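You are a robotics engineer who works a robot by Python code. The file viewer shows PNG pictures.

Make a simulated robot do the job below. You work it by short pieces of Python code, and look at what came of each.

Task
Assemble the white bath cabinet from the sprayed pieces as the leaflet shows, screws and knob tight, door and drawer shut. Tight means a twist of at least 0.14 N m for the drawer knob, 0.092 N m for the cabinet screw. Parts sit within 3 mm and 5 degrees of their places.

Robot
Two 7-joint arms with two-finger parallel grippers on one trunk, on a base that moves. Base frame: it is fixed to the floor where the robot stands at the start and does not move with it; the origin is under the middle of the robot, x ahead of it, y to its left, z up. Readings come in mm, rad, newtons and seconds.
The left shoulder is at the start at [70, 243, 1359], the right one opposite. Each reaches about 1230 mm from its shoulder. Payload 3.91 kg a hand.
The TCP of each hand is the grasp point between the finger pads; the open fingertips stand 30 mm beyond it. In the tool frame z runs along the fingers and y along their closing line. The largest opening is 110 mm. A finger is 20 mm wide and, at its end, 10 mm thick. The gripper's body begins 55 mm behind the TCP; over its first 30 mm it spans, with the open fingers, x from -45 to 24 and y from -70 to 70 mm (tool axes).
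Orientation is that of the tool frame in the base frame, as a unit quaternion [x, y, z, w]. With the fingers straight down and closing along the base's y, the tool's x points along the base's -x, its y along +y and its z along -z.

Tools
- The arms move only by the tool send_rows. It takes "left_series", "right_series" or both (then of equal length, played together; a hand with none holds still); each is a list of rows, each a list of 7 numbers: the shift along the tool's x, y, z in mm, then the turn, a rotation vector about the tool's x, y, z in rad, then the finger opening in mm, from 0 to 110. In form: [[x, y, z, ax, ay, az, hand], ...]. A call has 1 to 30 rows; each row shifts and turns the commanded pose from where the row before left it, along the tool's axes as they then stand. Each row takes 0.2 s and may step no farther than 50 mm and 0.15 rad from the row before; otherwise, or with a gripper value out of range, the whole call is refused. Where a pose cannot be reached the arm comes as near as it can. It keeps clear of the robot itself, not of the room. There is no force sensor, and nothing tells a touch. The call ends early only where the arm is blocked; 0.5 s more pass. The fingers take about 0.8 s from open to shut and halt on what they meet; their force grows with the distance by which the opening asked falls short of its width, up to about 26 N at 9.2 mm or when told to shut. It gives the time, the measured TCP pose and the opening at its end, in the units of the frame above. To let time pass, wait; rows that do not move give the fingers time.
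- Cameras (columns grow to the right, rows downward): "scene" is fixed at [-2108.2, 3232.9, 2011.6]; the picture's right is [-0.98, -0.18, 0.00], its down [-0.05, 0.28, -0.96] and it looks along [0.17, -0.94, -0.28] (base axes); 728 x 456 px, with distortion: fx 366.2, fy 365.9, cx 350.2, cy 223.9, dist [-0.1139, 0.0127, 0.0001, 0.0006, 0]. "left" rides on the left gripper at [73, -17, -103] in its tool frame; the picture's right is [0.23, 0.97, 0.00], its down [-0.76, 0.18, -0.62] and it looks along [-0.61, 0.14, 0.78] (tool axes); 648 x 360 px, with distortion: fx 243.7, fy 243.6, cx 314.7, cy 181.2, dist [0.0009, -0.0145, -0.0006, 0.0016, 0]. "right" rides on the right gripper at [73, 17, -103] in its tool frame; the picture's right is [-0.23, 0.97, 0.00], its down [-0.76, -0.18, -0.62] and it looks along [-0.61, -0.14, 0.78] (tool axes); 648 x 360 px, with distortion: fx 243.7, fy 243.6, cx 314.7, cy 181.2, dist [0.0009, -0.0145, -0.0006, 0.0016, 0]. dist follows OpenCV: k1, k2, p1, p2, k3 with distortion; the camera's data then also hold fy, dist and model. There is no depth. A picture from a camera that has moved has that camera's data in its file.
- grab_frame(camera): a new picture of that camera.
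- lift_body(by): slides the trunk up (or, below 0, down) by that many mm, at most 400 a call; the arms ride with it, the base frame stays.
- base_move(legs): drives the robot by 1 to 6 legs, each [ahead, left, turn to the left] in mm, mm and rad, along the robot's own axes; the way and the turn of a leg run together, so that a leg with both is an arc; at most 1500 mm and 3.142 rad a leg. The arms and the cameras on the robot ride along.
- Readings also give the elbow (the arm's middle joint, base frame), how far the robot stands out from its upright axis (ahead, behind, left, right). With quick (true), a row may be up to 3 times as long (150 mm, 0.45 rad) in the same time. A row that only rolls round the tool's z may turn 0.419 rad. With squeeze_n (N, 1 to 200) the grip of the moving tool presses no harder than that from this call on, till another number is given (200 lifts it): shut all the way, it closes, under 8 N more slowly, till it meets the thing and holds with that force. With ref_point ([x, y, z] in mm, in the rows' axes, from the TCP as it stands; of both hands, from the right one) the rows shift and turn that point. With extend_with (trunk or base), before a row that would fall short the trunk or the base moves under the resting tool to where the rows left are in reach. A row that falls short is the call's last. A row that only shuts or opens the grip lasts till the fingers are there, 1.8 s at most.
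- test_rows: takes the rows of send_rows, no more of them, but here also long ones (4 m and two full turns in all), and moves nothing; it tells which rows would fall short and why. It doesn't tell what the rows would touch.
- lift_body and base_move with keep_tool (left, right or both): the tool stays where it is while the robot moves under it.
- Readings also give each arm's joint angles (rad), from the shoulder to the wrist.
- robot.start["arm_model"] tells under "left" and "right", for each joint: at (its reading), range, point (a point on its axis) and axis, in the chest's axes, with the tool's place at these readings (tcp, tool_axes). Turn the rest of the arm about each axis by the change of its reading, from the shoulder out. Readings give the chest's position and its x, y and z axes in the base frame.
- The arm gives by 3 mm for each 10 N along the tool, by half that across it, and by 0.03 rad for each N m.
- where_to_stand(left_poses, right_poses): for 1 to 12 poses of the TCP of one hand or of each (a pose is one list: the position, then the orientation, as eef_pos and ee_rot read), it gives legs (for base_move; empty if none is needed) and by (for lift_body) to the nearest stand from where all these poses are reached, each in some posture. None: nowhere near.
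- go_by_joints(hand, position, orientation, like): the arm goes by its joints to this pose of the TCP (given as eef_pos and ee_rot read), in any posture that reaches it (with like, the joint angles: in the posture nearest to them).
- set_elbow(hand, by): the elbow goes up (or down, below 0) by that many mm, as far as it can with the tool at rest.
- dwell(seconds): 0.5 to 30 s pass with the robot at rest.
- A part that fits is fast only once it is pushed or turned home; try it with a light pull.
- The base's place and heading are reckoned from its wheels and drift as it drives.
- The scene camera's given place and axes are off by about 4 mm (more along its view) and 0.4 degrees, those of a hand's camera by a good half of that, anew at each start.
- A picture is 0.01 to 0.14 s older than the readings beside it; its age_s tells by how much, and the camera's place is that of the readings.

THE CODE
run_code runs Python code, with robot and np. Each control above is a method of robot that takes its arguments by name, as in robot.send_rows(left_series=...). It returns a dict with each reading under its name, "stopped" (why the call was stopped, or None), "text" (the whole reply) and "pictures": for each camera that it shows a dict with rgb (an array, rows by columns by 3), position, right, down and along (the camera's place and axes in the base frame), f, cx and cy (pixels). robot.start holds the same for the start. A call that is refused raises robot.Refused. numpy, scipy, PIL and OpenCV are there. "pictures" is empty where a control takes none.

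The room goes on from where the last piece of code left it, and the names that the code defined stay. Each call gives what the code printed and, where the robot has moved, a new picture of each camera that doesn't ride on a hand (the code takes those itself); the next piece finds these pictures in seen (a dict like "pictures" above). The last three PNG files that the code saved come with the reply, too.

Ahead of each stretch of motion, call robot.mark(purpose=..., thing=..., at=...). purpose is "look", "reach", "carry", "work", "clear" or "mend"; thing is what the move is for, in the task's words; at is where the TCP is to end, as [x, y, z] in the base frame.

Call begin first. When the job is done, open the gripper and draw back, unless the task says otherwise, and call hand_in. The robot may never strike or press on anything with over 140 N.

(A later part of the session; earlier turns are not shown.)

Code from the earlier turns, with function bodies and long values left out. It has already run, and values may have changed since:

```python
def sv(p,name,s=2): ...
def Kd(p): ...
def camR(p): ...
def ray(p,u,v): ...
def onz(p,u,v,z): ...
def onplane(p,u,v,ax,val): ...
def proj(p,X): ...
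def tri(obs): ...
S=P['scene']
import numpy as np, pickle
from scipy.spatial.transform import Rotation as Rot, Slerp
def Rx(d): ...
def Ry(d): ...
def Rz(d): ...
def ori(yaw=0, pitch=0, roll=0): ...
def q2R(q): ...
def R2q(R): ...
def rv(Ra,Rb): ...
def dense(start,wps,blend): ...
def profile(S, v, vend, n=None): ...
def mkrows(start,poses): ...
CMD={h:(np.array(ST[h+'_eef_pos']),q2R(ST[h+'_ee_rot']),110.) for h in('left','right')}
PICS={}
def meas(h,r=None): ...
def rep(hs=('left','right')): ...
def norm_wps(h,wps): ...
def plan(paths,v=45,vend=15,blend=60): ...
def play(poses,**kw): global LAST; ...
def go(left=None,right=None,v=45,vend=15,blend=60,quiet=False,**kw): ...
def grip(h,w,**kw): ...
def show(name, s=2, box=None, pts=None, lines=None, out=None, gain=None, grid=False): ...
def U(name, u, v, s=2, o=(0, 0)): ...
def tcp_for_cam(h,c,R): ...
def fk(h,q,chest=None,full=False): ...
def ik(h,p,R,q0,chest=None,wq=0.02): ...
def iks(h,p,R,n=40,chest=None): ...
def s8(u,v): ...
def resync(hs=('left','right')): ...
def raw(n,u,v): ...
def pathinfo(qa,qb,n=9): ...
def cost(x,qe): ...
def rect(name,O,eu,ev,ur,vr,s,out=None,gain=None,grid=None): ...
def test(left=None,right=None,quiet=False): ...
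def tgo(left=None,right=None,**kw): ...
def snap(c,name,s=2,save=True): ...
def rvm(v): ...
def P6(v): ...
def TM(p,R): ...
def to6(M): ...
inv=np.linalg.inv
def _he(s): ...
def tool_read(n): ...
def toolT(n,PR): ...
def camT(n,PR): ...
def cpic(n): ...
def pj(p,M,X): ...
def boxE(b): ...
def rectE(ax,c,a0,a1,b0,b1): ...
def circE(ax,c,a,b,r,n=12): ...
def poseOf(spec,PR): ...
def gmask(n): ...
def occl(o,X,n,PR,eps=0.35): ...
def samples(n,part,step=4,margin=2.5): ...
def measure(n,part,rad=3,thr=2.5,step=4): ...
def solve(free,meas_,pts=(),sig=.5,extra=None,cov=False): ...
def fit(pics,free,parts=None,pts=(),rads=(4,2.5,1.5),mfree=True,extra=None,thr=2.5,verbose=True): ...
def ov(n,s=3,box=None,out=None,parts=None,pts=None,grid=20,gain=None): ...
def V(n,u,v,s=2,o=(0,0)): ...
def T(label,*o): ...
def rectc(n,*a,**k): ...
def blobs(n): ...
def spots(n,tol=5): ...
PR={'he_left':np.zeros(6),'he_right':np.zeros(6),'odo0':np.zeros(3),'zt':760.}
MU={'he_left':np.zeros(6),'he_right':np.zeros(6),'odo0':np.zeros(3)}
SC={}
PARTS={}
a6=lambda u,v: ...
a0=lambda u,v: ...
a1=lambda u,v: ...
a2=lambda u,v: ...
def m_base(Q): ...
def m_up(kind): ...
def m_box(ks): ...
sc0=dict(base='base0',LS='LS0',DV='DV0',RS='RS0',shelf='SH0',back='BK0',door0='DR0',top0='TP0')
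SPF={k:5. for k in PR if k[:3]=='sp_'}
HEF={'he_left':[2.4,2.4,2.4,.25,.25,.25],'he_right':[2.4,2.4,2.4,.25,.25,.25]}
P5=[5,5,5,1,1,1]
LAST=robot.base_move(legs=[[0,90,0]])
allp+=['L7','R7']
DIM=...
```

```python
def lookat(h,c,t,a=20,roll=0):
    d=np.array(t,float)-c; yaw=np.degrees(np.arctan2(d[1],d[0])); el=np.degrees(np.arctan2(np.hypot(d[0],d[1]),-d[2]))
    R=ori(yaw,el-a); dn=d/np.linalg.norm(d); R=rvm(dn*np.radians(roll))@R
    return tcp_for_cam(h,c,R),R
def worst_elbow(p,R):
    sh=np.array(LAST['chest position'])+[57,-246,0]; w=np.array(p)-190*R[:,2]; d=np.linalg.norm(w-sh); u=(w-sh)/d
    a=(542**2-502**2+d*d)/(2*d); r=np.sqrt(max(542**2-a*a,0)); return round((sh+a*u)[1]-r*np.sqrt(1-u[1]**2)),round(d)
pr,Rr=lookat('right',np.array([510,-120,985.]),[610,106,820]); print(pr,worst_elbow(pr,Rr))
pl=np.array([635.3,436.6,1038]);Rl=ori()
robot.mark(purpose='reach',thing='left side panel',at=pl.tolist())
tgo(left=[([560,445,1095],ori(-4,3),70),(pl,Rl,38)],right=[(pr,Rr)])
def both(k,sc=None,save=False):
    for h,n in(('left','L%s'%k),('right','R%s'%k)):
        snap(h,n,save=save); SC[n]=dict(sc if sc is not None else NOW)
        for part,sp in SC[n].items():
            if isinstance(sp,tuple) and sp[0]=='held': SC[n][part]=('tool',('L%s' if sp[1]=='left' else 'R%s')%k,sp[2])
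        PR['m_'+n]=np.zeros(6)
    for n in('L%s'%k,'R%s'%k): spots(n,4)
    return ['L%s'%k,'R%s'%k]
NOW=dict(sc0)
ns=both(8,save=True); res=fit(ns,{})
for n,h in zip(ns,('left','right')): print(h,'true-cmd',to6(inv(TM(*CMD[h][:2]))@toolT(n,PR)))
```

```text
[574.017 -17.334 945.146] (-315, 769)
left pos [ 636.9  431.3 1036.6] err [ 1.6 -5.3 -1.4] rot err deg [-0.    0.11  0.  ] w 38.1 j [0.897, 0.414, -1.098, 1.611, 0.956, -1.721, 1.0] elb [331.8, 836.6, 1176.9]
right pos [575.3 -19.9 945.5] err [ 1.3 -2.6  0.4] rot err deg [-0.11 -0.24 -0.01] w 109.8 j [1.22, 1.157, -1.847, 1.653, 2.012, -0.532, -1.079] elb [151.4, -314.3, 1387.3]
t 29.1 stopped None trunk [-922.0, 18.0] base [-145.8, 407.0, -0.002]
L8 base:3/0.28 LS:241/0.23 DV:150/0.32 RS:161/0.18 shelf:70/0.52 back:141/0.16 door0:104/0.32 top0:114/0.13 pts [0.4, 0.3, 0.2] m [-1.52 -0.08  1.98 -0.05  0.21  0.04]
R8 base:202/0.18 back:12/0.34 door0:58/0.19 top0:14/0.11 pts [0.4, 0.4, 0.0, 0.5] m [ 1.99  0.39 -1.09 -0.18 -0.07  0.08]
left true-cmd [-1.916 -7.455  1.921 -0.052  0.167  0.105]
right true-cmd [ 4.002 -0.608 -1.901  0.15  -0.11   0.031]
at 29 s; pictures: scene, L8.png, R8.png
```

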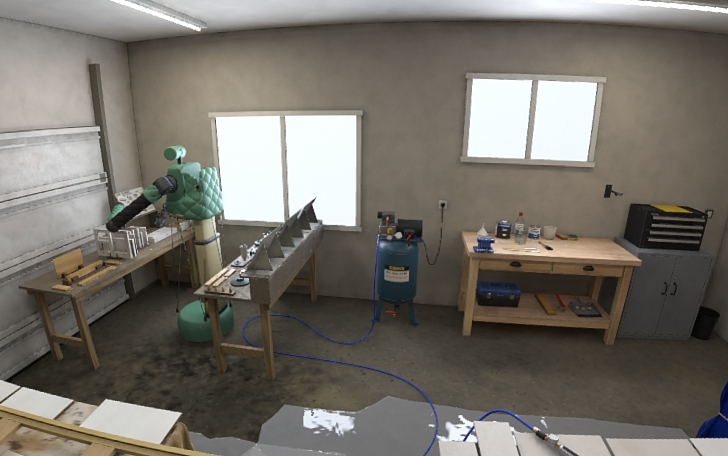

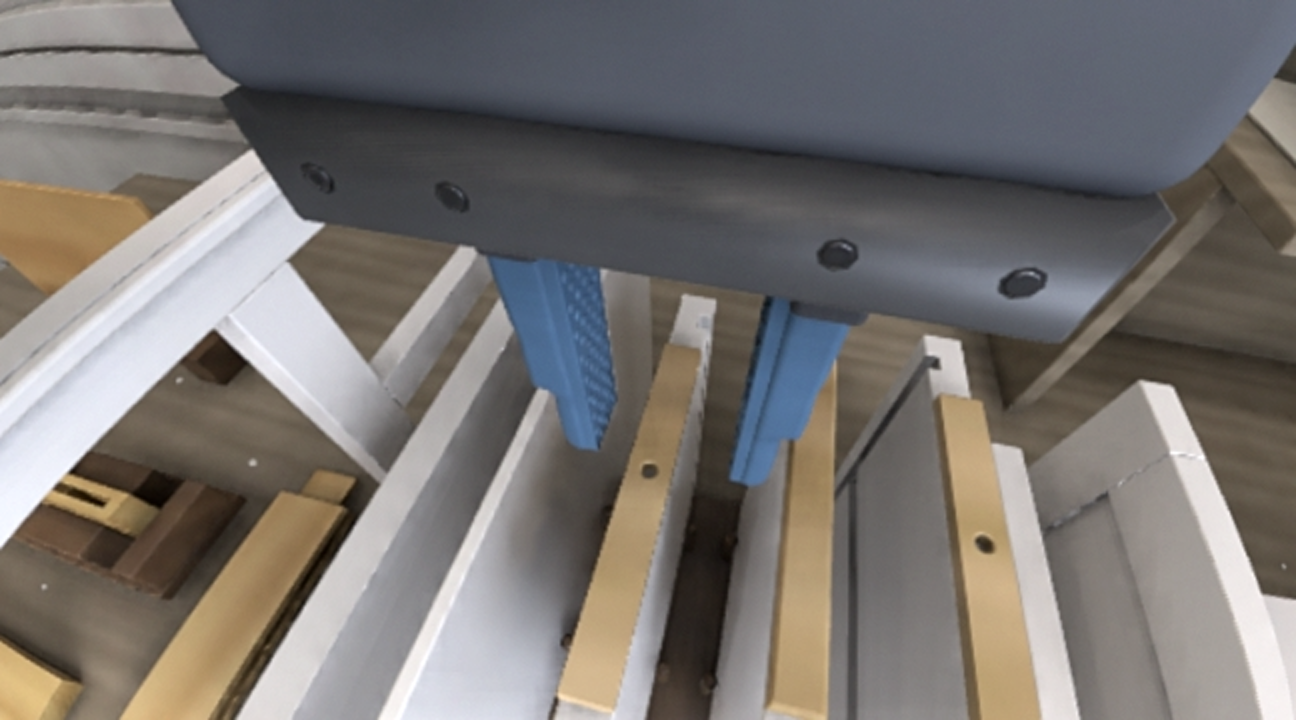

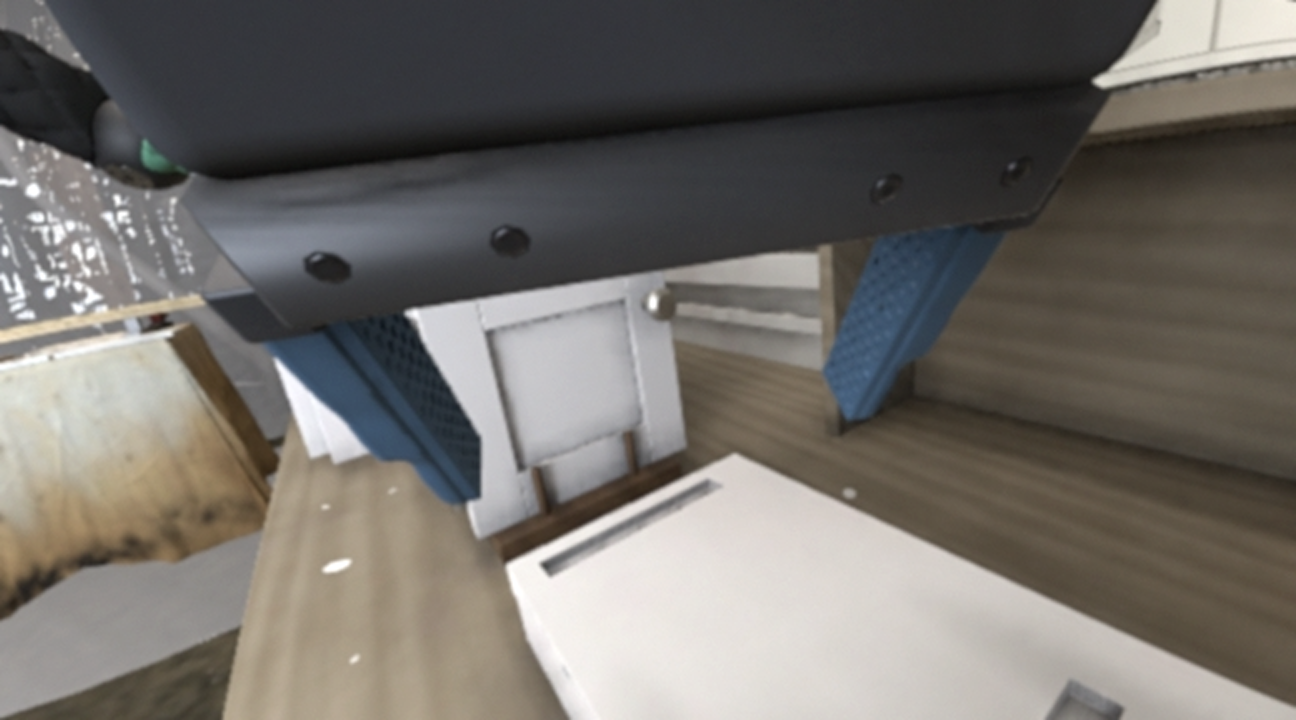

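```python
allp+=ns
GF=dict(SPF,**HEF,odo0=[4,4,.4],odo1=[4,4,.4],zt=3,base0=[5,5,5,0,0,1],LS0=P5,DV0=P5,RS0=P5,SH0=P5,BK0=P5,TP0=P5,DR0=P5,**DIM)
res=fit(allp,GF,rads=(2,1.5))
def anchor(ns):
    for n in ns:
        h=PICS[n]['cam'];M=toolT(n,PR);print(h,'true-cmd',(M[:3,3]-CMD[h][0]).round(2),np.degrees(Rot.from_matrix(M[:3,:3]@CMD[h][1].T).as_rotvec()).round(2));CMD[h]=(M[:3,3].copy(),M[:3,:3].copy(),CMD[h][2])
anchor(ns)
```

```text
L0 base:78/0.09 LS:142/0.16 DV:164/0.31 RS:140/0.32 shelf:77/0.12 back:126/0.08 door0:76/0.15 top0:103/0.15 pts [0.1, 0.1, 0.1, 0.1] m [ 0.26  0.06  0.14 -0.04  0.04  0.01]
L1 base:67/0.10 LS:103/0.13 DV:112/0.38 RS:110/0.37 shelf:54/0.13 back:109/0.10 door0:68/0.16 top0:83/0.12 pts [0.0, 0.2, 0.1, 0.0] m [-0.26 -0.23 -0.65 -0.03 -0.02 -0.02]
L2 LS:93/0.08 DV:121/0.25 RS:152/0.12 shelf:36/0.10 back:71/0.16 door0:64/0.08 top0:104/0.19 pts [0.1, 0.1, 0.1] m [ 0.25  0.49 -0.23  0.05  0.05 -0.01]
L6 base:195/0.17 LS:131/0.22 DV:75/0.25 RS:124/0.18 shelf:80/0.11 back:120/0.19 door0:60/0.11 top0:117/0.18 pts [0.1, 0.2, 0.0, 0.1, 0.0, 0.0, 0.2, 0.1] m [-0.57 -0.46  0.21  0.03 -0.13 -0.03]
R0  pts [] m [0. 0. 0. 0. 0. 0.]
R1  pts [] m [0. 0. 0. 0. 0. 0.]
R2 base:160/0.21 LS:1/0.15 DV:22/0.30 RS:37/0.17 shelf:21/0.18 back:21/0.18 door0:57/0.19 pts [0.1, 0.3] m [-0.29 -0.48 -0.25  0.04 -0.02 -0.1 ]
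R3 base:76/0.32 pts [0.4] m [ 0.35  0.39  0.15  0.04 -0.02  0.03]
R6 base:213/0.13 door0:77/0.15 pts [0.2, 0.1, 0.2, 0.1, 0.0, 0.1, 0.7] m [-0.4   0.72  1.47 -0.    0.04  0.07]
L7 base:165/0.20 LS:124/0.18 DV:110/0.19 RS:81/0.17 shelf:22/0.10 back:141/0.24 door0:57/0.16 top0:161/0.20 pts [0.2, 0.0, 0.1, 0.2, 0.1, 0.1] m [ 1.37  1.   -0.89  0.07 -0.13 -0.02]
R7 base:162/0.16 DV:1/0.03 RS:28/0.30 shelf:18/0.10 door0:104/0.66 pts [0.1, 0.1, 0.1, 0.2, 0.1, 0.1] m [-0.12 -0.63 -0.69  0.01  0.06 -0.03]
L8 base:3/0.09 LS:242/0.20 DV:157/0.25 RS:160/0.19 shelf:70/0.37 back:141/0.13 door0:106/0.21 top0:114/0.09 pts [0.1, 0.2, 0.1] m [-0.91 -0.08  1.33 -0.03  0.12  0.01]
R8 base:202/0.11 back:12/0.28 door0:57/0.15 top0:14/0.10 pts [0.2, 0.2, 0.0, 0.1] m [ 0.75  0.09 -0.67 -0.1  -0.04  0.04]
  he_left [ 3.17  0.4  -0.21 -0.15  0.03 -0.23] +- [1.04 1.11 1.06 0.09 0.08 0.09]
  he_right [ 0.12 -0.98 -0.76  0.08 -0.01  0.05] +- [0.98 1.05 0.98 0.09 0.09 0.08]
  odo0 [-0.01 -1.84 -0.15] +- [1.31 1.68 0.12]
  odo1 [ 0.02 -1.05 -0.  ] +- [0.9  1.11 0.08]
  zt 759.69 +- [1.]
  base0 [546.38 -73.43 812.59   0.     0.    -0.06] +- [0.85 0.82 0.98 0.09]
  LS0 [550.83 436.6  784.97  -0.01  -0.    -0.1 ] +- [0.89 0.83 1.05 0.05 0.12 0.1 ]
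  DV0 [560.52 384.55 784.63   0.01   0.2   -0.05] +- [0.85 0.81 1.05 0.05 0.11 0.11]
  RS0 [550.99 332.25 784.53   0.04   0.02  -0.06] +- [0.8  0.79 1.03 0.05 0.09 0.1 ]
  SH0 [560.02 280.34 778.6    0.17   0.11  -0.01] +- [0.8  0.8  1.3  0.08 0.14 0.12]
  BK0 [458.81 488.76 777.59  -0.05  -0.01  -0.06] +- [0.91 0.89 1.15 0.07 0.1  0.09]
  TP0 [435.57 541.48 776.23   0.04   0.02  -0.18] +- [0.95 0.94 1.27 0.11 0.11 0.1 ]
  DR0 [546.11 228.08 778.15  -0.02   0.06  -0.13] +- [0.77 0.77 1.01 0.06 0.08 0.1 ]
  bW 400.81 +- [0.6]
  bD 169.42 +- [0.31]
  s0 14.08 +- [0.21]
  s1 134.41 +- [0.29]
  sw 15.63 +- [0.12]
  syL 180.21 +- [0.29]
  syM -19.88 +- [0.17]
  syR -179.96 +- [0.3]
  th 14.95 +- [0.05]
  sD 169.97 +- [0.28]
  sH 200.33 +- [0.44]
  tH 6.12 +- [0.12]
  t0 16.24 +- [0.19]
  t1 135.04 +- [0.26]
  dD 149.86 +- [0.31]
  hx 79.53 +- [0.21]
  shA 151.21 +- [0.33]
  shB 151.1 +- [0.86]
  shT 14.34 +- [0.13]
  bkW 354.28 +- [0.62]
  bkT 5.79 +- [0.11]
  bkH 199.48 +- [0.63]
  tpW 398.22 +- [1.16]
  tpT 17.64 +- [0.13]
  tpD 172.24 +- [0.83]
  drW 190.33 +- [0.3]
  drT 14.79 +- [0.12]
  drH 186.08 +- [0.34]
left true-cmd [ 1.31 -7.45 -1.27] [ 0.03  0.08 -0.07]
right true-cmd [-0.42 -3.2  -0.44] [-0.   -0.21 -0.12]
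at 29 s; pictures: none, as the robot has not moved
```

```python
p=np.array([635.8,436.5,970]);R=ori(-0.08)
robot.mark(purpose='reach',thing='left side panel',at=p.tolist())
go(left=[(p+[0,0,45],R,36),(p,R,36)],v=30,vend=8,quiet=True); grip('left',0)
def wpose(spec): return poseOf(spec,PR)
NOW['LS']=('held','left','gLS')
PR['gLS']=to6(inv(TM(*CMD['left'][:2]))@P6(PR['LS0']))
print(PR['gLS'])
ns=both(9,save=True)
```

```text
left pos [636.2 437.3 970.9] err [0.4 0.8 0.9] rot err deg [-0.   -0.23  0.08] w 15.0 j [0.843, 0.41, -1.121, 1.55, 0.901, -1.632, 0.962] elb [315.4, 836.5, 1154.7]
t 31.2 stopped None trunk [-926.0, 14.0] base [-145.8, 407.0, -0.002]
[ 84.972  -0.014 185.025  -0.03  179.999   0.019]
at 31 s; pictures: scene, L9.png, R9.png
```

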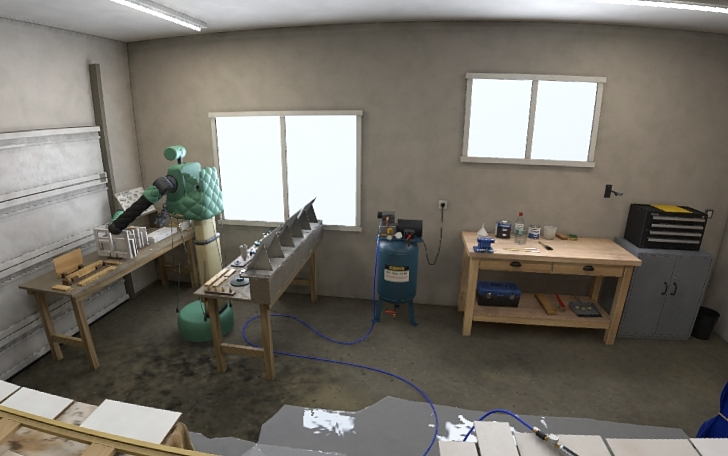

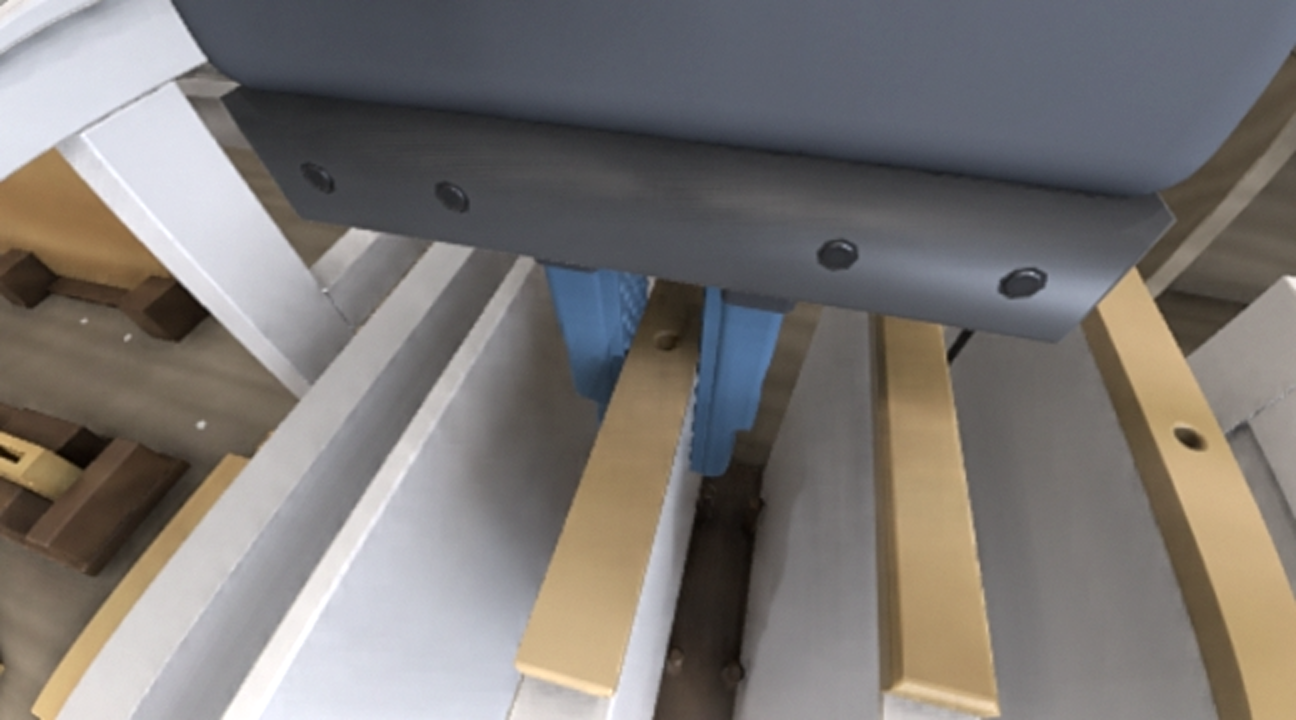

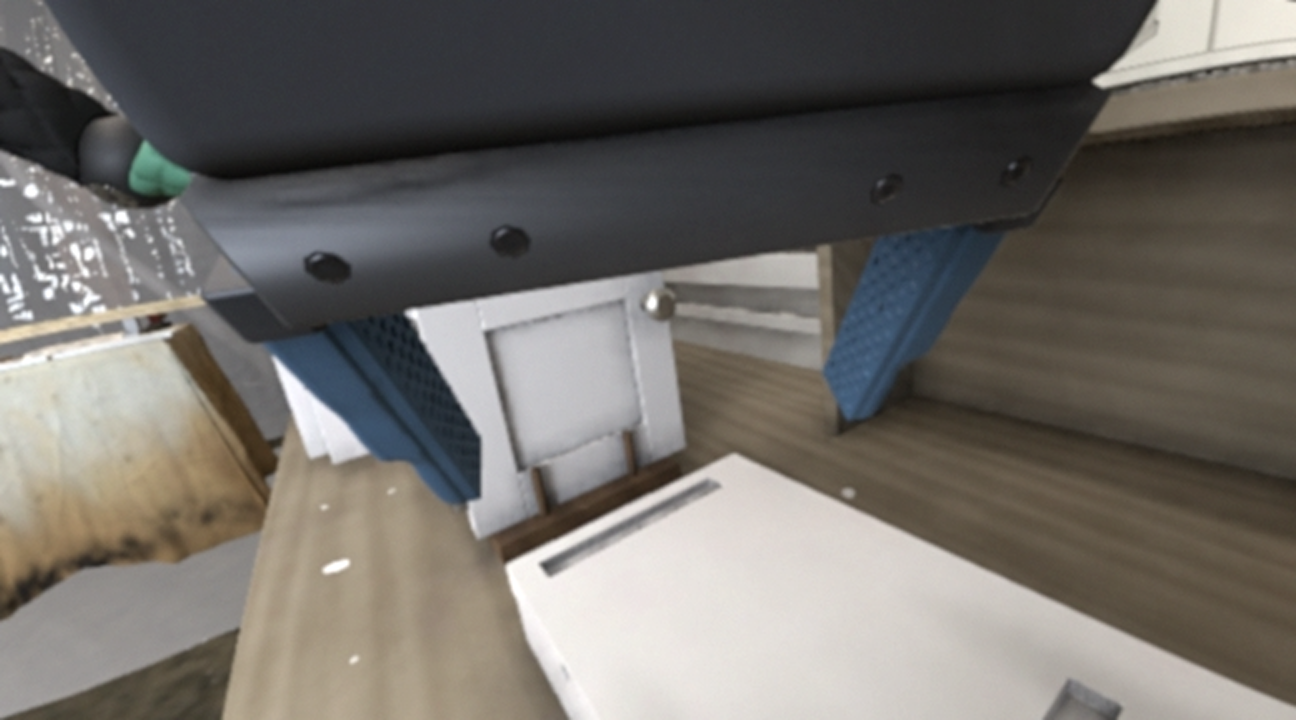

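```python
G6=[2,1,2,.5,1,.5]
res=fit(ns,dict(gLS=G6))
def cab(v): return P6(PR[BASEK])@P6(np.r_[v,np.zeros(6-len(v))])
BASEK='base0'
def tool_for(Tpart,g): M=Tpart@inv(P6(PR[g])); return M[:3,3].copy(),M[:3,:3].copy()
p0,R_,_=CMD['left']; p1,R1=tool_for(cab([0,180.1,14]),'gLS'); print(p1)
robot.mark(purpose='carry',thing='left side panel',at=(p1-[0,0,14]).tolist())
tgo(left=[(p0+[0,0,270],R_),([p1[0],p1[1],p0[2]+270],R1),(p1,R1)],blend=70,vend=6)
ns=both(10,save=True)
```

```text
L9 LS:146/0.29 DV:217/0.41 RS:132/0.25 back:131/0.15 door0:17/0.13 top0:142/0.08 pts [0.2] m [-0.17 -1.06  0.77 -0.02  0.08  0.01]
R9 base:207/0.11 back:12/0.08 door0:55/0.15 top0:15/0.07 pts [0.3, 0.0, 0.1] m [ 0.71  0.19 -0.71 -0.08 -0.04  0.05]
  gLS [ 82.89   0.66 177.25   0.35 179.17  -0.68] +- [1.59 0.21 0.57 0.22 0.44 0.08]
[ 631.992  106.949 1002.623]
left pos [ 632.1  109.1 1003.8] err [0.1 2.2 1.2] rot err deg [ 0.09 -0.14 -0.18] w 15.0 j [1.119, -0.087, -1.45, 1.112, 1.107, -1.499, 1.182] elb [407.9, 569.5, 1251.7]
t 35.8 stopped None trunk [-926.0, 14.0] base [-145.8, 407.0, -0.002]
at 36 s; pictures: scene, L10.png, R10.png
```

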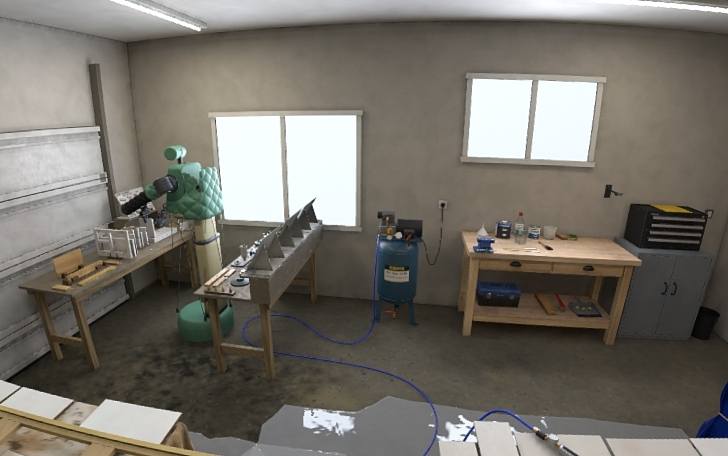

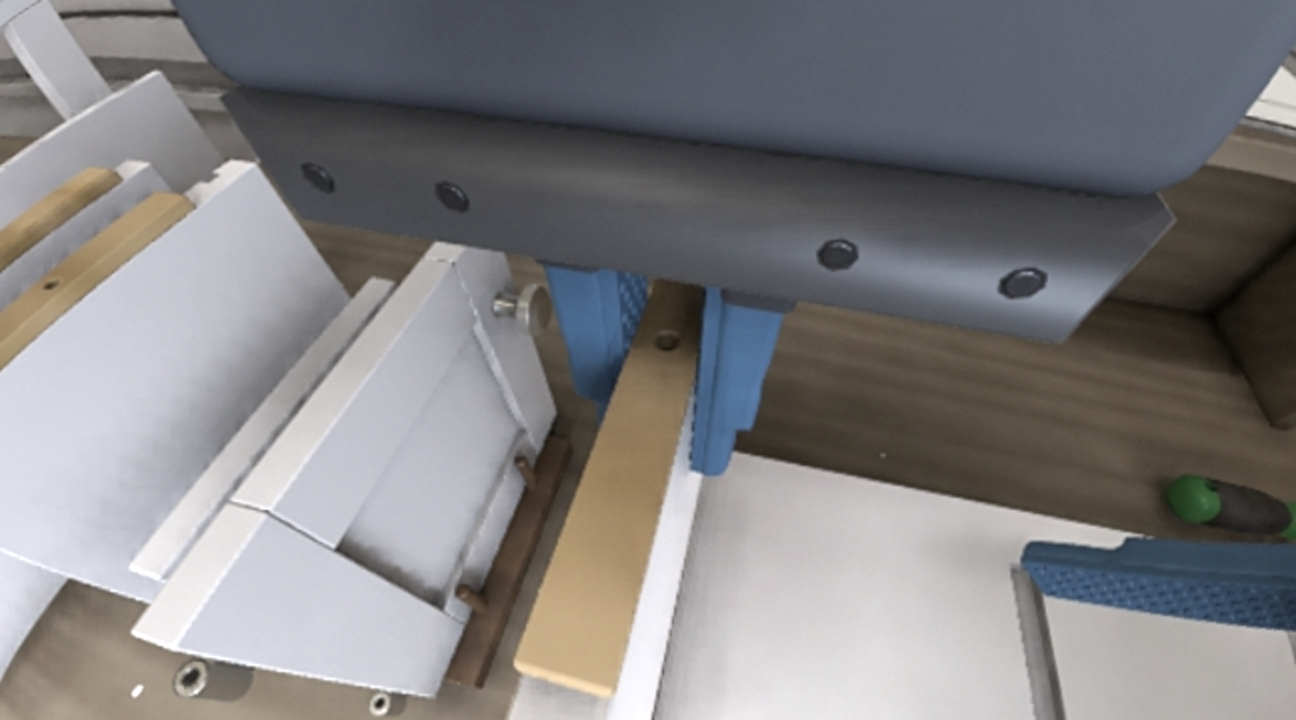

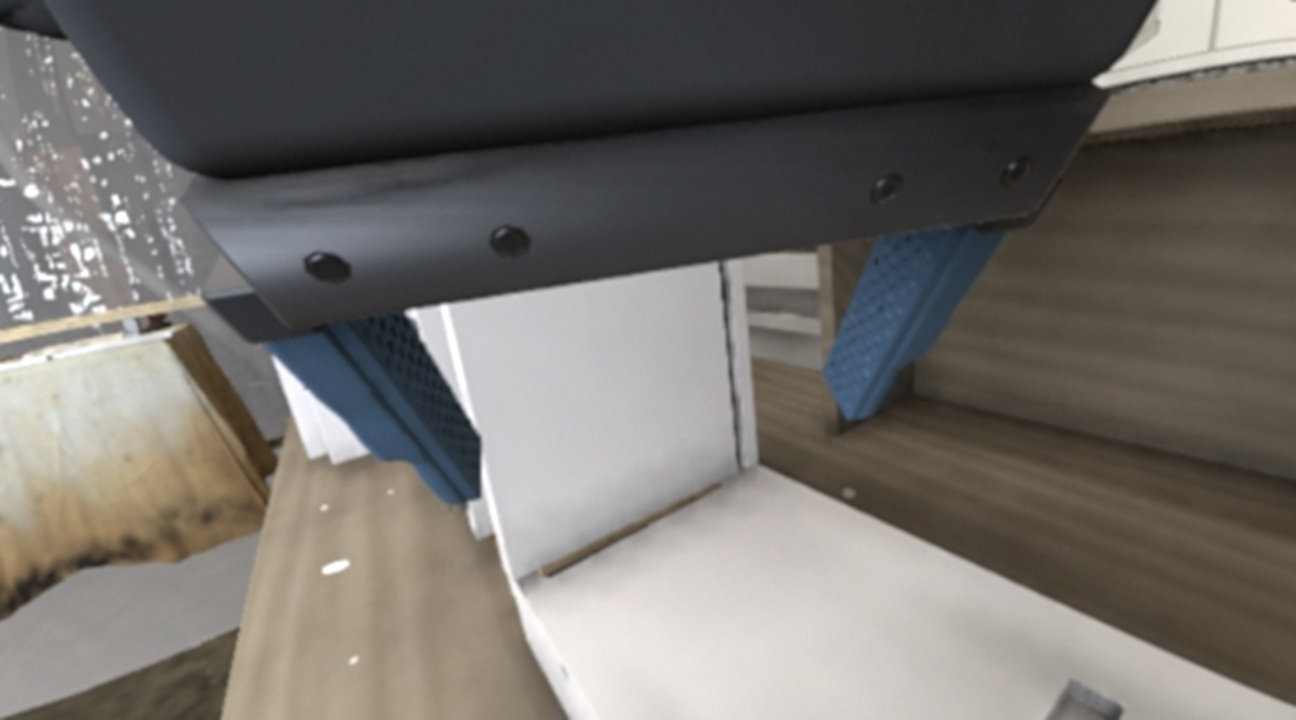

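```python
PR.update(tc=1.2,tH=7.,t0=15.,t1=135.,g0=153.,g1=160.)
def m_up(kind):
    def f(Q):
        t=Q['th']/2;D=Q['dD'] if kind=='D' else Q['sD'];H=Q['sH'];c=Q['tc'];b=[0,D,-t,t,0,H];b1=[Q['t0']+c,Q['t1']-c,-t+c,t-c,-Q['tH'],H+Q['tH']];b2=[Q['t0'],Q['t1'],-t,t,-Q['tH']+c,H+Q['tH']-c]
        E=boxE(b)+rectE(2,H+Q['tH']-c,*b2[:4])+rectE(2,-Q['tH']+c,*b2[:4])+boxE(b2)[8:][:0]
        for x in(Q['t0'],Q['t1']):
            E+=[[[x,-t,H],[x,t,H]]]
            for y in(-t,t):E+=[[[x,y,0],[x,y,-Q['tH']+c]]]
        if kind!='D':
            E+=circE(2,H+Q['tH'],Q['hx'],0,2.2,6);y=-t if kind=='L' else t
            E+=[[[Q[g],y,0],[Q[g],y,H]] for g in('g0','g1')]
        return [b,b1,b2],E
    return f
PARTS.update(LS=m_up('L'),DV=m_up('D'),RS=m_up('R'))
PR['gLS']=np.array([85,0,185,0,180,0.]);PR['m_L9']*=0
res=fit(['L9','L10','R10'],dict(gLS=[1.5,.7,1,.3,.4,.3]),rads=(3,2,1.5))
ov('L10',5,(200,120,440,360),'a.png');ov('R10',8,(230,200,400,320),'b.png');
def rel(part,n): return to6(inv(P6(PR[BASEK]))@poseOf(SC[n][part],PR))
print(rel('LS','L10'))
```

```text
L9 LS:115/0.38 DV:231/0.30 RS:135/0.42 back:131/0.13 door0:17/0.08 top0:142/0.08 pts [0.4] m [-0.04 -0.99  0.92 -0.05  0.07  0.  ]
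L10 base:113/0.21 LS:76/0.47 DV:48/0.44 RS:104/0.30 shelf:106/0.23 back:72/0.24 door0:212/0.24 pts [0.4, 0.5] m [-1.82 -1.34  1.52  0.1  -0.1   0.03]
R10 base:146/0.09 LS:175/0.60 back:12/0.18 door0:15/0.45 top0:15/0.11 pts [0.4, 0.0, 0.1, 0.1] m [ 0.52  0.07 -0.87 -0.11 -0.01  0.08]
  gLS [ 85.82   1.13 185.51   0.41 180.18  -0.67] +- [0.25 0.16 0.23 0.15 0.07 0.06]
<string>:84: RuntimeWarning: invalid value encountered in cast
[ -3.191 180.938   6.732  -0.05    0.965  -0.208]
at 36 s; pictures: a.png, b.png
```

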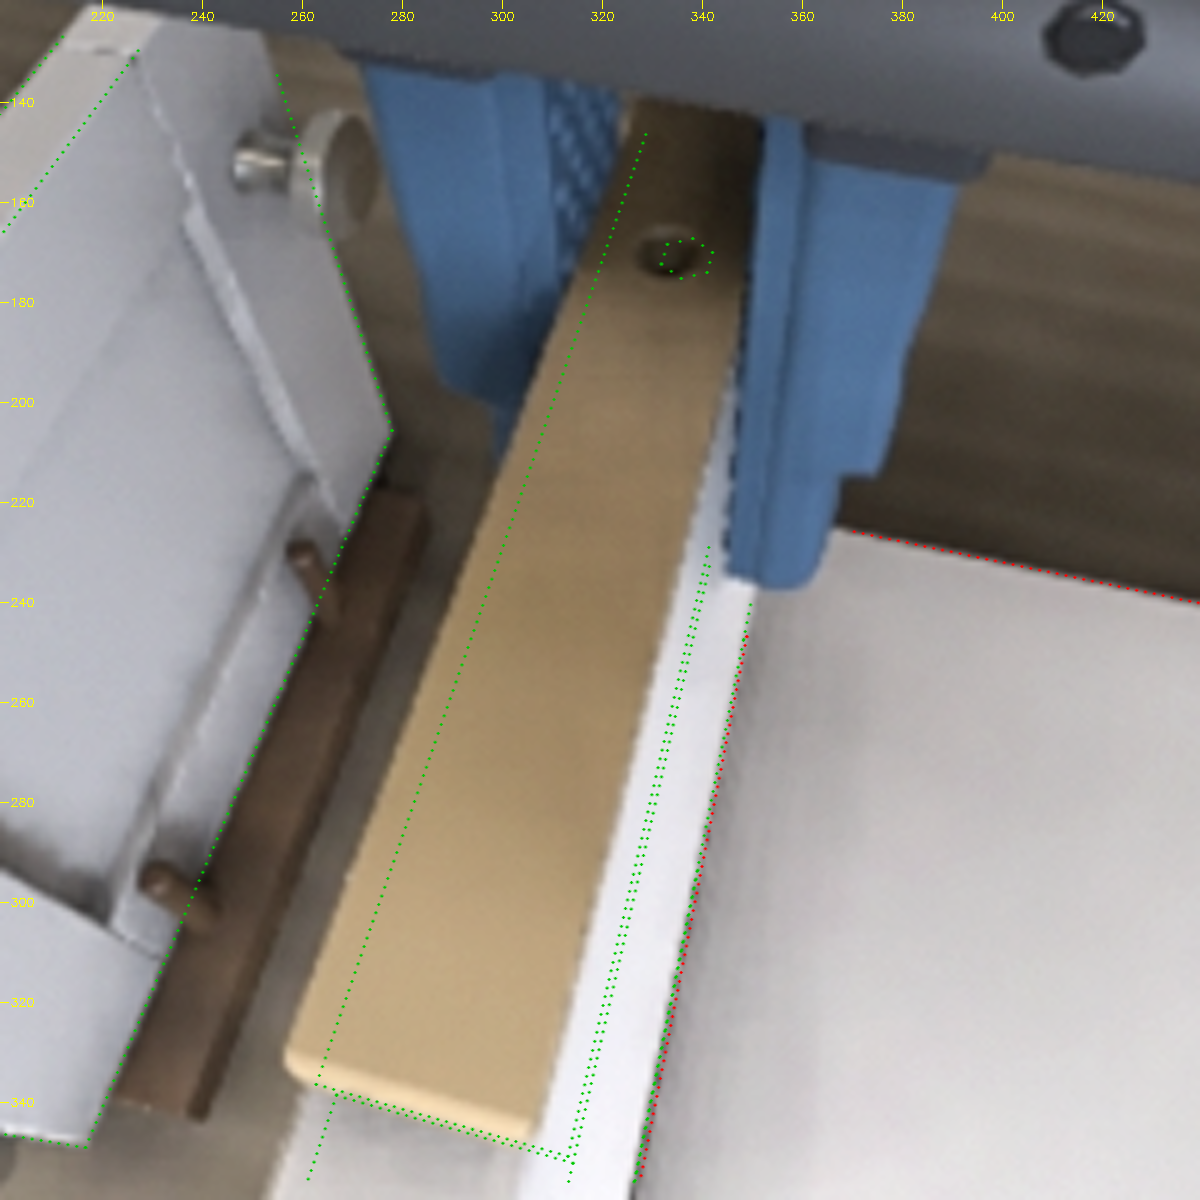

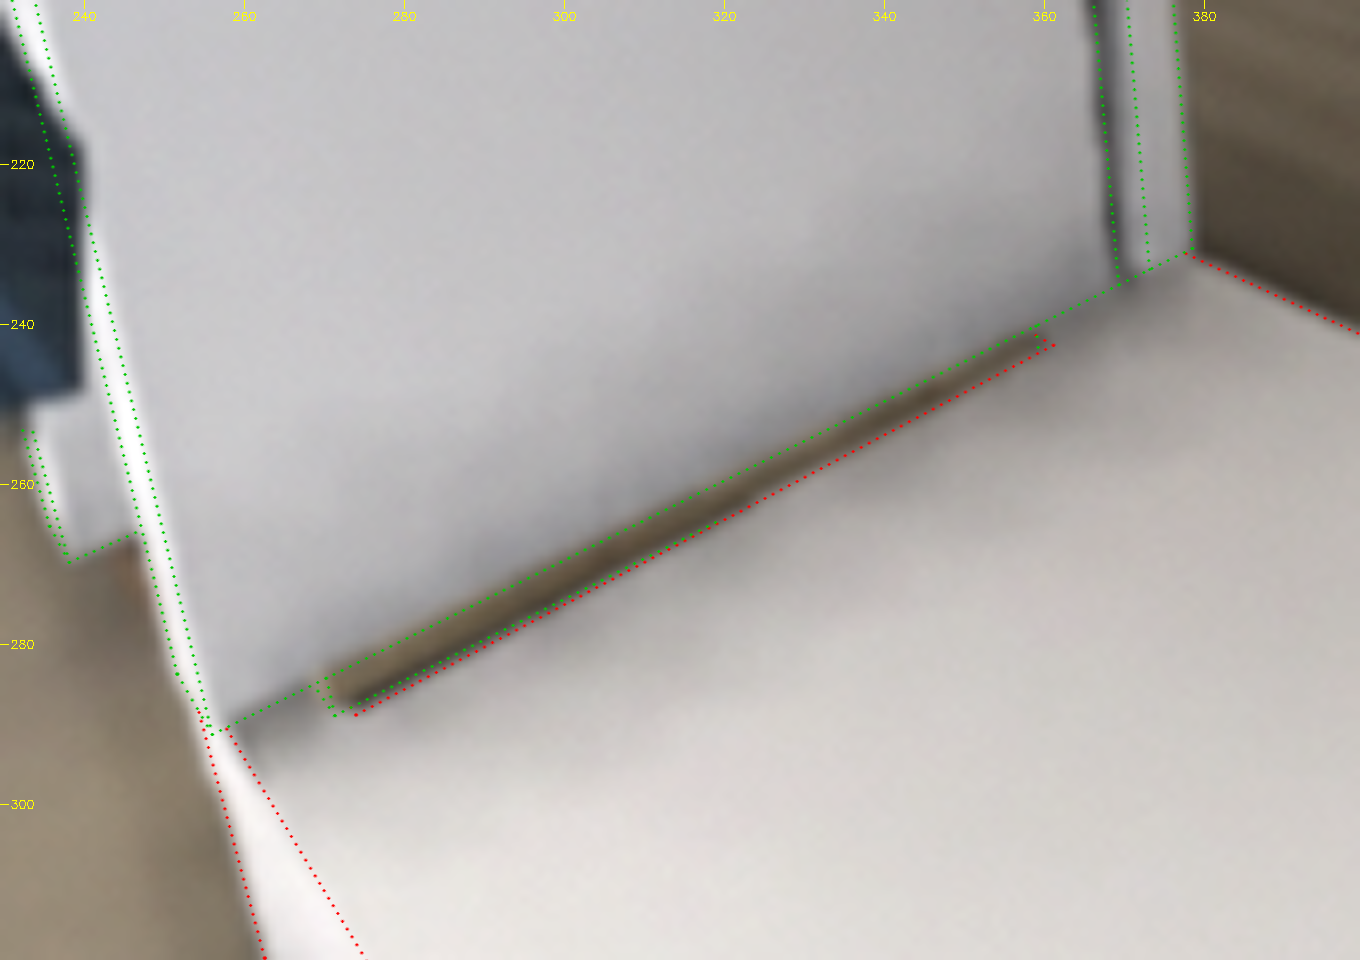

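```python
def mpt(n,u,v,part,X,s=2,o=(0,0),sig=.4):
    _,uu,vv=U(n,u,v,s,o)
    def fn(Q):
        x=np.array(X(Q) if callable(X) else X,float); M=poseOf(SC[n][part],Q); return M[:3,:3]@x+M[:3,3]
    return (n,fn,np.array([uu,vv]),sig)
hole=lambda Q:[Q['hx'],0,Q['sH']+Q['tH']]
PTS=[mpt('L10',667,253,'LS',hole,5,(200,120),.1),mpt('L9',665,339,'LS',hole,sig=.1)]
PR['gLS']=np.array([85,0,185,0,180,0.]);MU['gLS']=PR['gLS'].copy();PR['g0']=150.5;PR['g1']=157.
allp+=['L9','R9','L10','R10']
DIM.update(tc=.3,g0=2.,g1=2.)
GF.update(DIM); GF['gLS']=[1.5,.1,1.5,.1,.4,.1]
solve(dict(HEF,gLS=GF['gLS']),[],PTS); print(PR['he_left'],PR['gLS'])
for n in allp: 
    if n[0]=='L': fit([n],{},rads=(4,2),verbose=False,parts=[p for p in SC[n] if not(p=='LS' and n in('L9','L10'))])
PTS=[q[:3]+(.4,) for q in PTS]
res=fit(allp,GF,pts=PTS,rads=(3,2,1.5,1.5))
ov('L10',5,(200,120,440,360),'a.png');ov('R10',8,(230,200,400,320),'b.png');print(rel('LS','L10'))
```

```text
[ 1.308  0.563 -0.018 -0.011  0.026 -0.001] [ 85.048  -0.002 185.142  -0.002 180.002  -0.005]
L0 base:78/0.09 LS:165/0.16 DV:166/0.37 RS:128/0.26 shelf:77/0.11 back:126/0.10 door0:76/0.14 top0:102/0.14 pts [0.2, 0.2, 0.1, 0.0] m [ 0.21  0.11 -0.2  -0.03  0.02  0.02]
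L1 base:67/0.09 LS:119/0.11 DV:114/0.42 RS:110/0.35 shelf:54/0.13 back:109/0.10 door0:68/0.16 top0:83/0.10 pts [0.0, 0.1, 0.1, 0.0] m [-0.12 -0.18 -0.78 -0.02 -0.05 -0.  ]
L2 LS:95/0.08 DV:124/0.27 RS:163/0.13 shelf:36/0.10 back:71/0.23 door0:63/0.09 top0:105/0.18 pts [0.1, 0.1, 0.1] m [ 0.6   0.6  -0.34  0.05  0.05  0.01]
L6 base:195/0.17 LS:171/0.26 DV:78/0.26 RS:159/0.25 shelf:79/0.11 back:120/0.18 door0:60/0.11 top0:117/0.19 pts [0.3, 0.2, 0.0, 0.1, 0.0, 0.0, 0.3, 0.2] m [-0.93  0.27  0.1   0.03 -0.1  -0.01]
R0  pts [] m [0. 0. 0. 0. 0. 0.]
R1  pts [] m [0. 0. 0. 0. 0. 0.]
R2 base:161/0.22 LS:2/0.51 DV:21/0.26 RS:37/0.16 shelf:21/0.14 back:21/0.20 door0:57/0.22 top0:14/0.10 pts [0.2, 0.3] m [-0.01 -1.02  0.31  0.03 -0.04 -0.13]
R3 base:76/0.33 pts [0.4] m [ 0.55  0.49  0.36  0.07  0.01 -0.01]
R6 base:213/0.14 door0:78/0.14 pts [0.2, 0.1, 0.2, 0.1, 0.0, 0.1, 0.7] m [-0.71  0.77  1.63  0.02  0.04  0.05]
L7 base:164/0.20 LS:129/0.19 DV:112/0.19 RS:92/0.17 shelf:23/0.08 back:140/0.23 door0:57/0.18 top0:162/0.20 pts [0.2, 0.1, 0.1, 0.2, 0.1, 0.1] m [ 1.24  1.88 -1.    0.08 -0.11 -0.  ]
R7 base:162/0.17 DV:1/0.09 RS:30/0.20 shelf:18/0.17 door0:104/0.59 pts [0.1, 0.2, 0.1, 0.2, 0.1, 0.1] m [-0.28 -0.33 -0.47  0.05  0.08 -0.04]
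L8 base:3/0.11 LS:292/0.24 DV:155/0.24 RS:200/0.19 shelf:70/0.42 back:141/0.15 door0:104/0.25 top0:114/0.10 pts [0.2, 0.2, 0.0] m [-0.21  0.75  0.93 -0.02  0.11  0.02]
R8 base:202/0.09 back:12/0.21 door0:58/0.13 top0:14/0.09 pts [0.0, 0.2, 0.1, 0.1] m [ 0.33  0.04 -0.57 -0.07 -0.04  0.03]
L9 LS:207/0.38 DV:231/0.43 RS:137/0.14 back:131/0.07 door0:18/0.08 top0:142/0.08 pts [1.6, 0.2] m [ 0.58 -0.25  0.19  0.01  0.04  0.01]
R9 base:207/0.10 back:12/0.11 door0:54/0.16 top0:15/0.06 pts [0.2, 0.0, 0.1] m [ 0.28  0.04 -0.6  -0.07 -0.03  0.05]
L10 base:113/0.15 LS:183/0.40 DV:47/0.28 RS:115/0.23 shelf:106/0.17 back:72/0.23 door0:211/0.17 pts [0.8, 0.1, 0.2] m [-1.51 -0.13  1.14  0.09 -0.04  0.01]
R10 base:145/0.09 LS:166/0.37 back:12/0.14 door0:15/0.50 top0:15/0.07 pts [0.3, 0.0, 0.1, 0.1] m [ 0.13  0.08 -0.75 -0.06 -0.01  0.06]
  he_left [ 1.45  0.36 -0.11 -0.2   0.04 -0.23] +- [0.29 0.83 0.8  0.07 0.05 0.06]
  he_right [-0.02 -0.71 -1.03  0.06  0.    0.1 ] +- [0.79 0.88 0.79 0.07 0.07 0.07]
  odo0 [-0.96 -0.83 -0.16] +- [1.18 1.53 0.11]
  odo1 [-0.21 -0.58 -0.01] +- [0.82 1.02 0.07]
  zt 760.67 +- [0.8]
  base0 [546.49 -73.23 813.52   0.     0.    -0.09] +- [0.72 0.63 0.79 0.07]
  LS0 [551.28 435.78 785.36  -0.02  -0.11  -0.11] +- [0.76 0.51 0.83 0.05 0.11 0.08]
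  DV0 [560.92 383.76 785.2   -0.02   0.05  -0.06] +- [0.73 0.5  0.83 0.04 0.09 0.08]
  RS0 [551.03 331.71 785.26   0.04   0.01  -0.09] +- [0.68 0.49 0.81 0.04 0.07 0.08]
  SH0 [560.28 279.81 779.38   0.18  -0.02  -0.02] +- [0.68 0.52 1.15 0.08 0.1  0.1 ]
  BK0 [459.15 487.85 778.97  -0.06   0.01  -0.05] +- [0.76 0.55 0.85 0.06 0.08 0.07]
  TP0 [436.19 540.43 777.88  -0.01  -0.03  -0.19] +- [0.79 0.61 0.97 0.09 0.09 0.08]
  DR0 [546.38 227.6  779.13   0.02   0.06  -0.13] +- [0.66 0.5  0.81 0.05 0.06 0.08]
  bW 400.02 +- [0.51]
  bD 168.98 +- [0.26]
  s0 14.0 +- [0.18]
  s1 134.12 +- [0.24]
  sw 15.54 +- [0.09]
  syL 179.81 +- [0.26]
  syM -19.91 +- [0.15]
  syR -179.61 +- [0.26]
  th 14.88 +- [0.04]
  sD 169.65 +- [0.22]
  sH 200.25 +- [0.34]
  tH 6.62 +- [0.12]
  t0 14.95 +- [0.14]
  t1 134.59 +- [0.21]
  dD 149.48 +- [0.26]
  hx 79.12 +- [0.17]
  shA 150.95 +- [0.27]
  shB 150.82 +- [0.84]
  shT 14.37 +- [0.11]
  bkW 353.68 +- [0.5]
  bkT 5.86 +- [0.08]
  bkH 198.69 +- [0.41]
  tpW 396.8 +- [0.66]
  tpT 17.67 +- [0.11]
  tpD 171.08 +- [0.6]
  drW 189.77 +- [0.24]
  drT 14.84 +- [0.1]
  drH 185.6 +- [0.29]
  tc 0.38 +- [0.12]
  g0 151.06 +- [0.25]
  g1 158.23 +- [0.28]
  gLS [ 84.72   0.02 185.16  -0.02 180.02   0.08] +- [0.77 0.1  0.83 0.09 0.1  0.07]
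[ -2.805 180.836   6.602  -0.525   0.866  -0.419]
at 36 s; pictures: a.png, b.png
```

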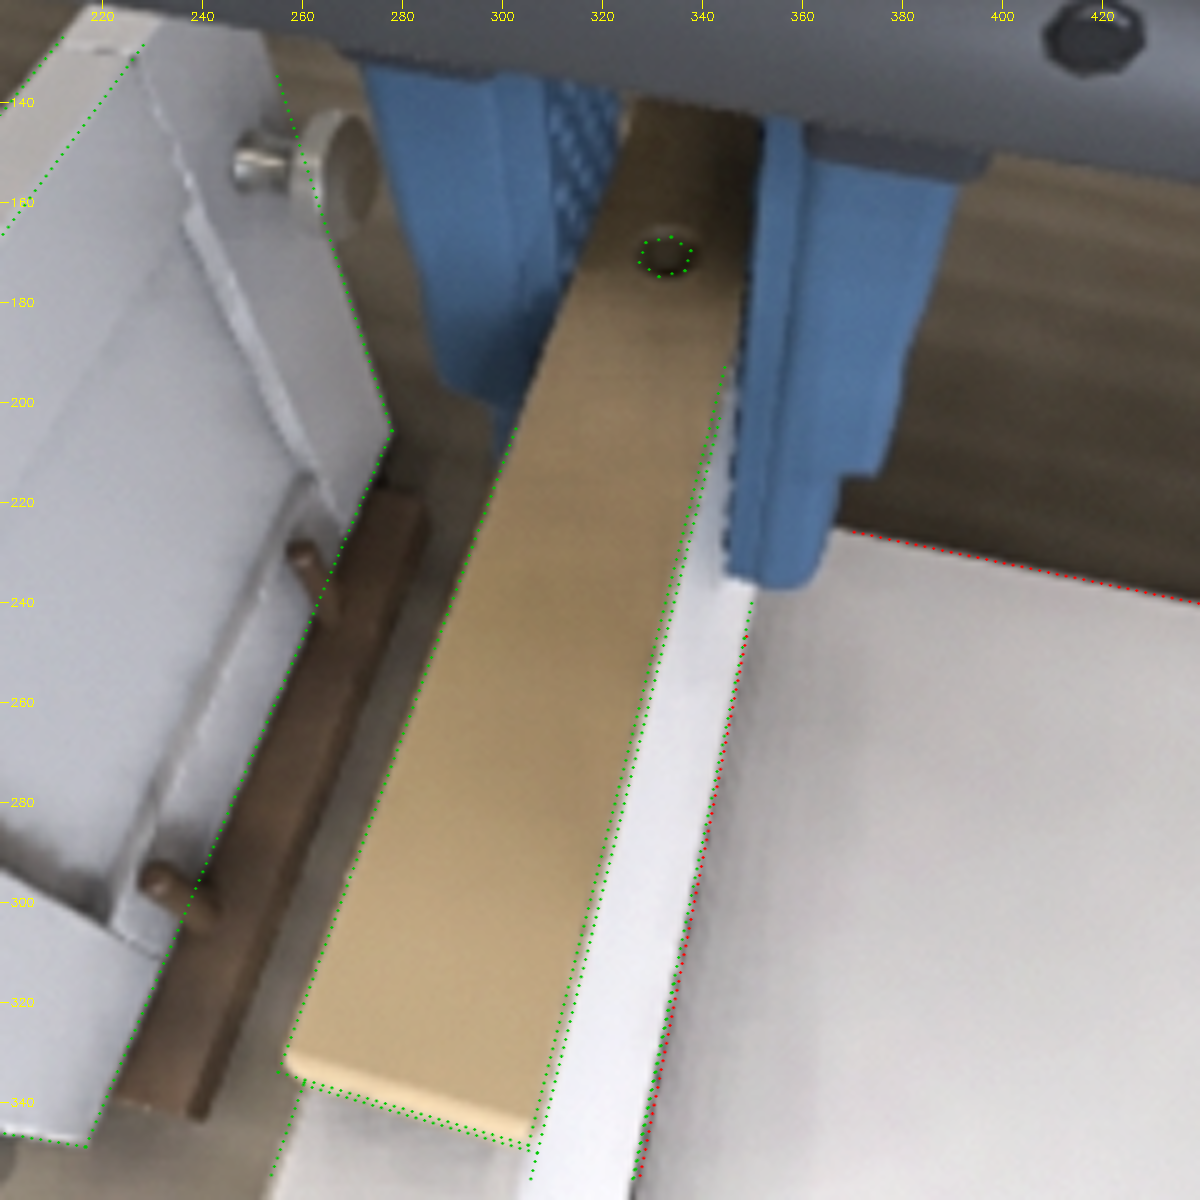

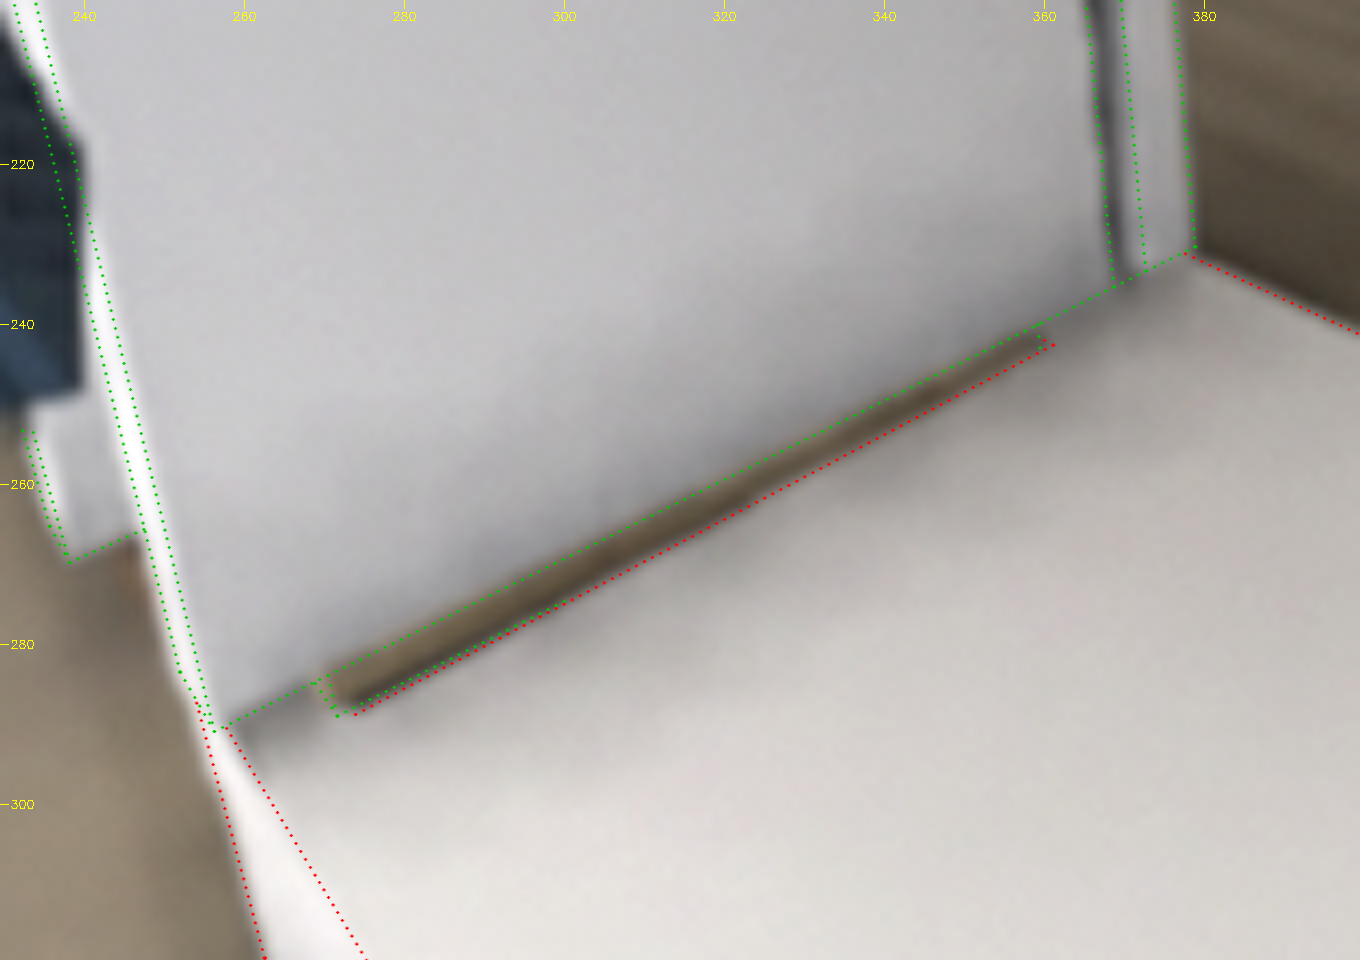

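```python
X0=(PR['s0']+PR['s1'])/2-(PR['t0']+PR['t1'])/2; print(X0)
def corr(h,part,n,Mt):
    D=Mt@inv(poseOf(SC[n][part],PR)); M=D@TM(*CMD[h][:2]); return M[:3,3].copy(),M[:3,:3].copy()
del MU['gLS']
p,R=corr('left','LS','L10',cab([X0,179.8,5.5]))
robot.mark(purpose='carry',thing='left side panel',at=(p-[0,0,6]).tolist())
go(left=[(p,R)],v=3,vend=2)
ns=both(11); res=fit(ns,dict(gLS=[.5,.2,.5,.2,.3,.2],base0=[.3,.3,0,0,0,.05]),rads=(3,2,1.5)); print(rel('LS','L11'))
ov('R11',8,(230,200,400,320),'b.png');
```

```text
-0.7129045958041331
left pos [ 631.1  106.6 1003.9] err [-0.2  1.7  1.1] rot err deg [ 0.03  0.73 -0.37] w 15.0 j [1.121, -0.094, -1.454, 1.103, 1.105, -1.504, 1.185] elb [406.2, 562.4, 1251.7]
t 37.0 stopped None trunk [-926.0, 14.0] base [-145.8, 407.0, -0.002]
L11 base:111/0.17 LS:181/0.40 DV:51/0.35 RS:114/0.24 shelf:104/0.17 back:74/0.24 door0:211/0.18 pts [0.1, 0.1] m [-0.63  0.71  0.82  0.    0.06  0.16]
R11 base:146/0.09 LS:163/0.34 back:12/0.13 door0:13/0.57 top0:15/0.08 pts [0.1, 0.1, 0.1, 0.0] m [ 0.22 -0.01 -0.49 -0.06 -0.02  0.05]
  gLS [ 84.87   0.18 185.25   0.13 180.07   0.  ] +- [0.23 0.12 0.19 0.11 0.07 0.05]
  base0 [546.51 -73.13 813.52   0.     0.    -0.1 ] +- [0.17 0.16 0.04]
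[ -2.807 180.325   6.386   0.107   0.797  -0.07 ]
at 37 s; pictures: scene, b.png
```

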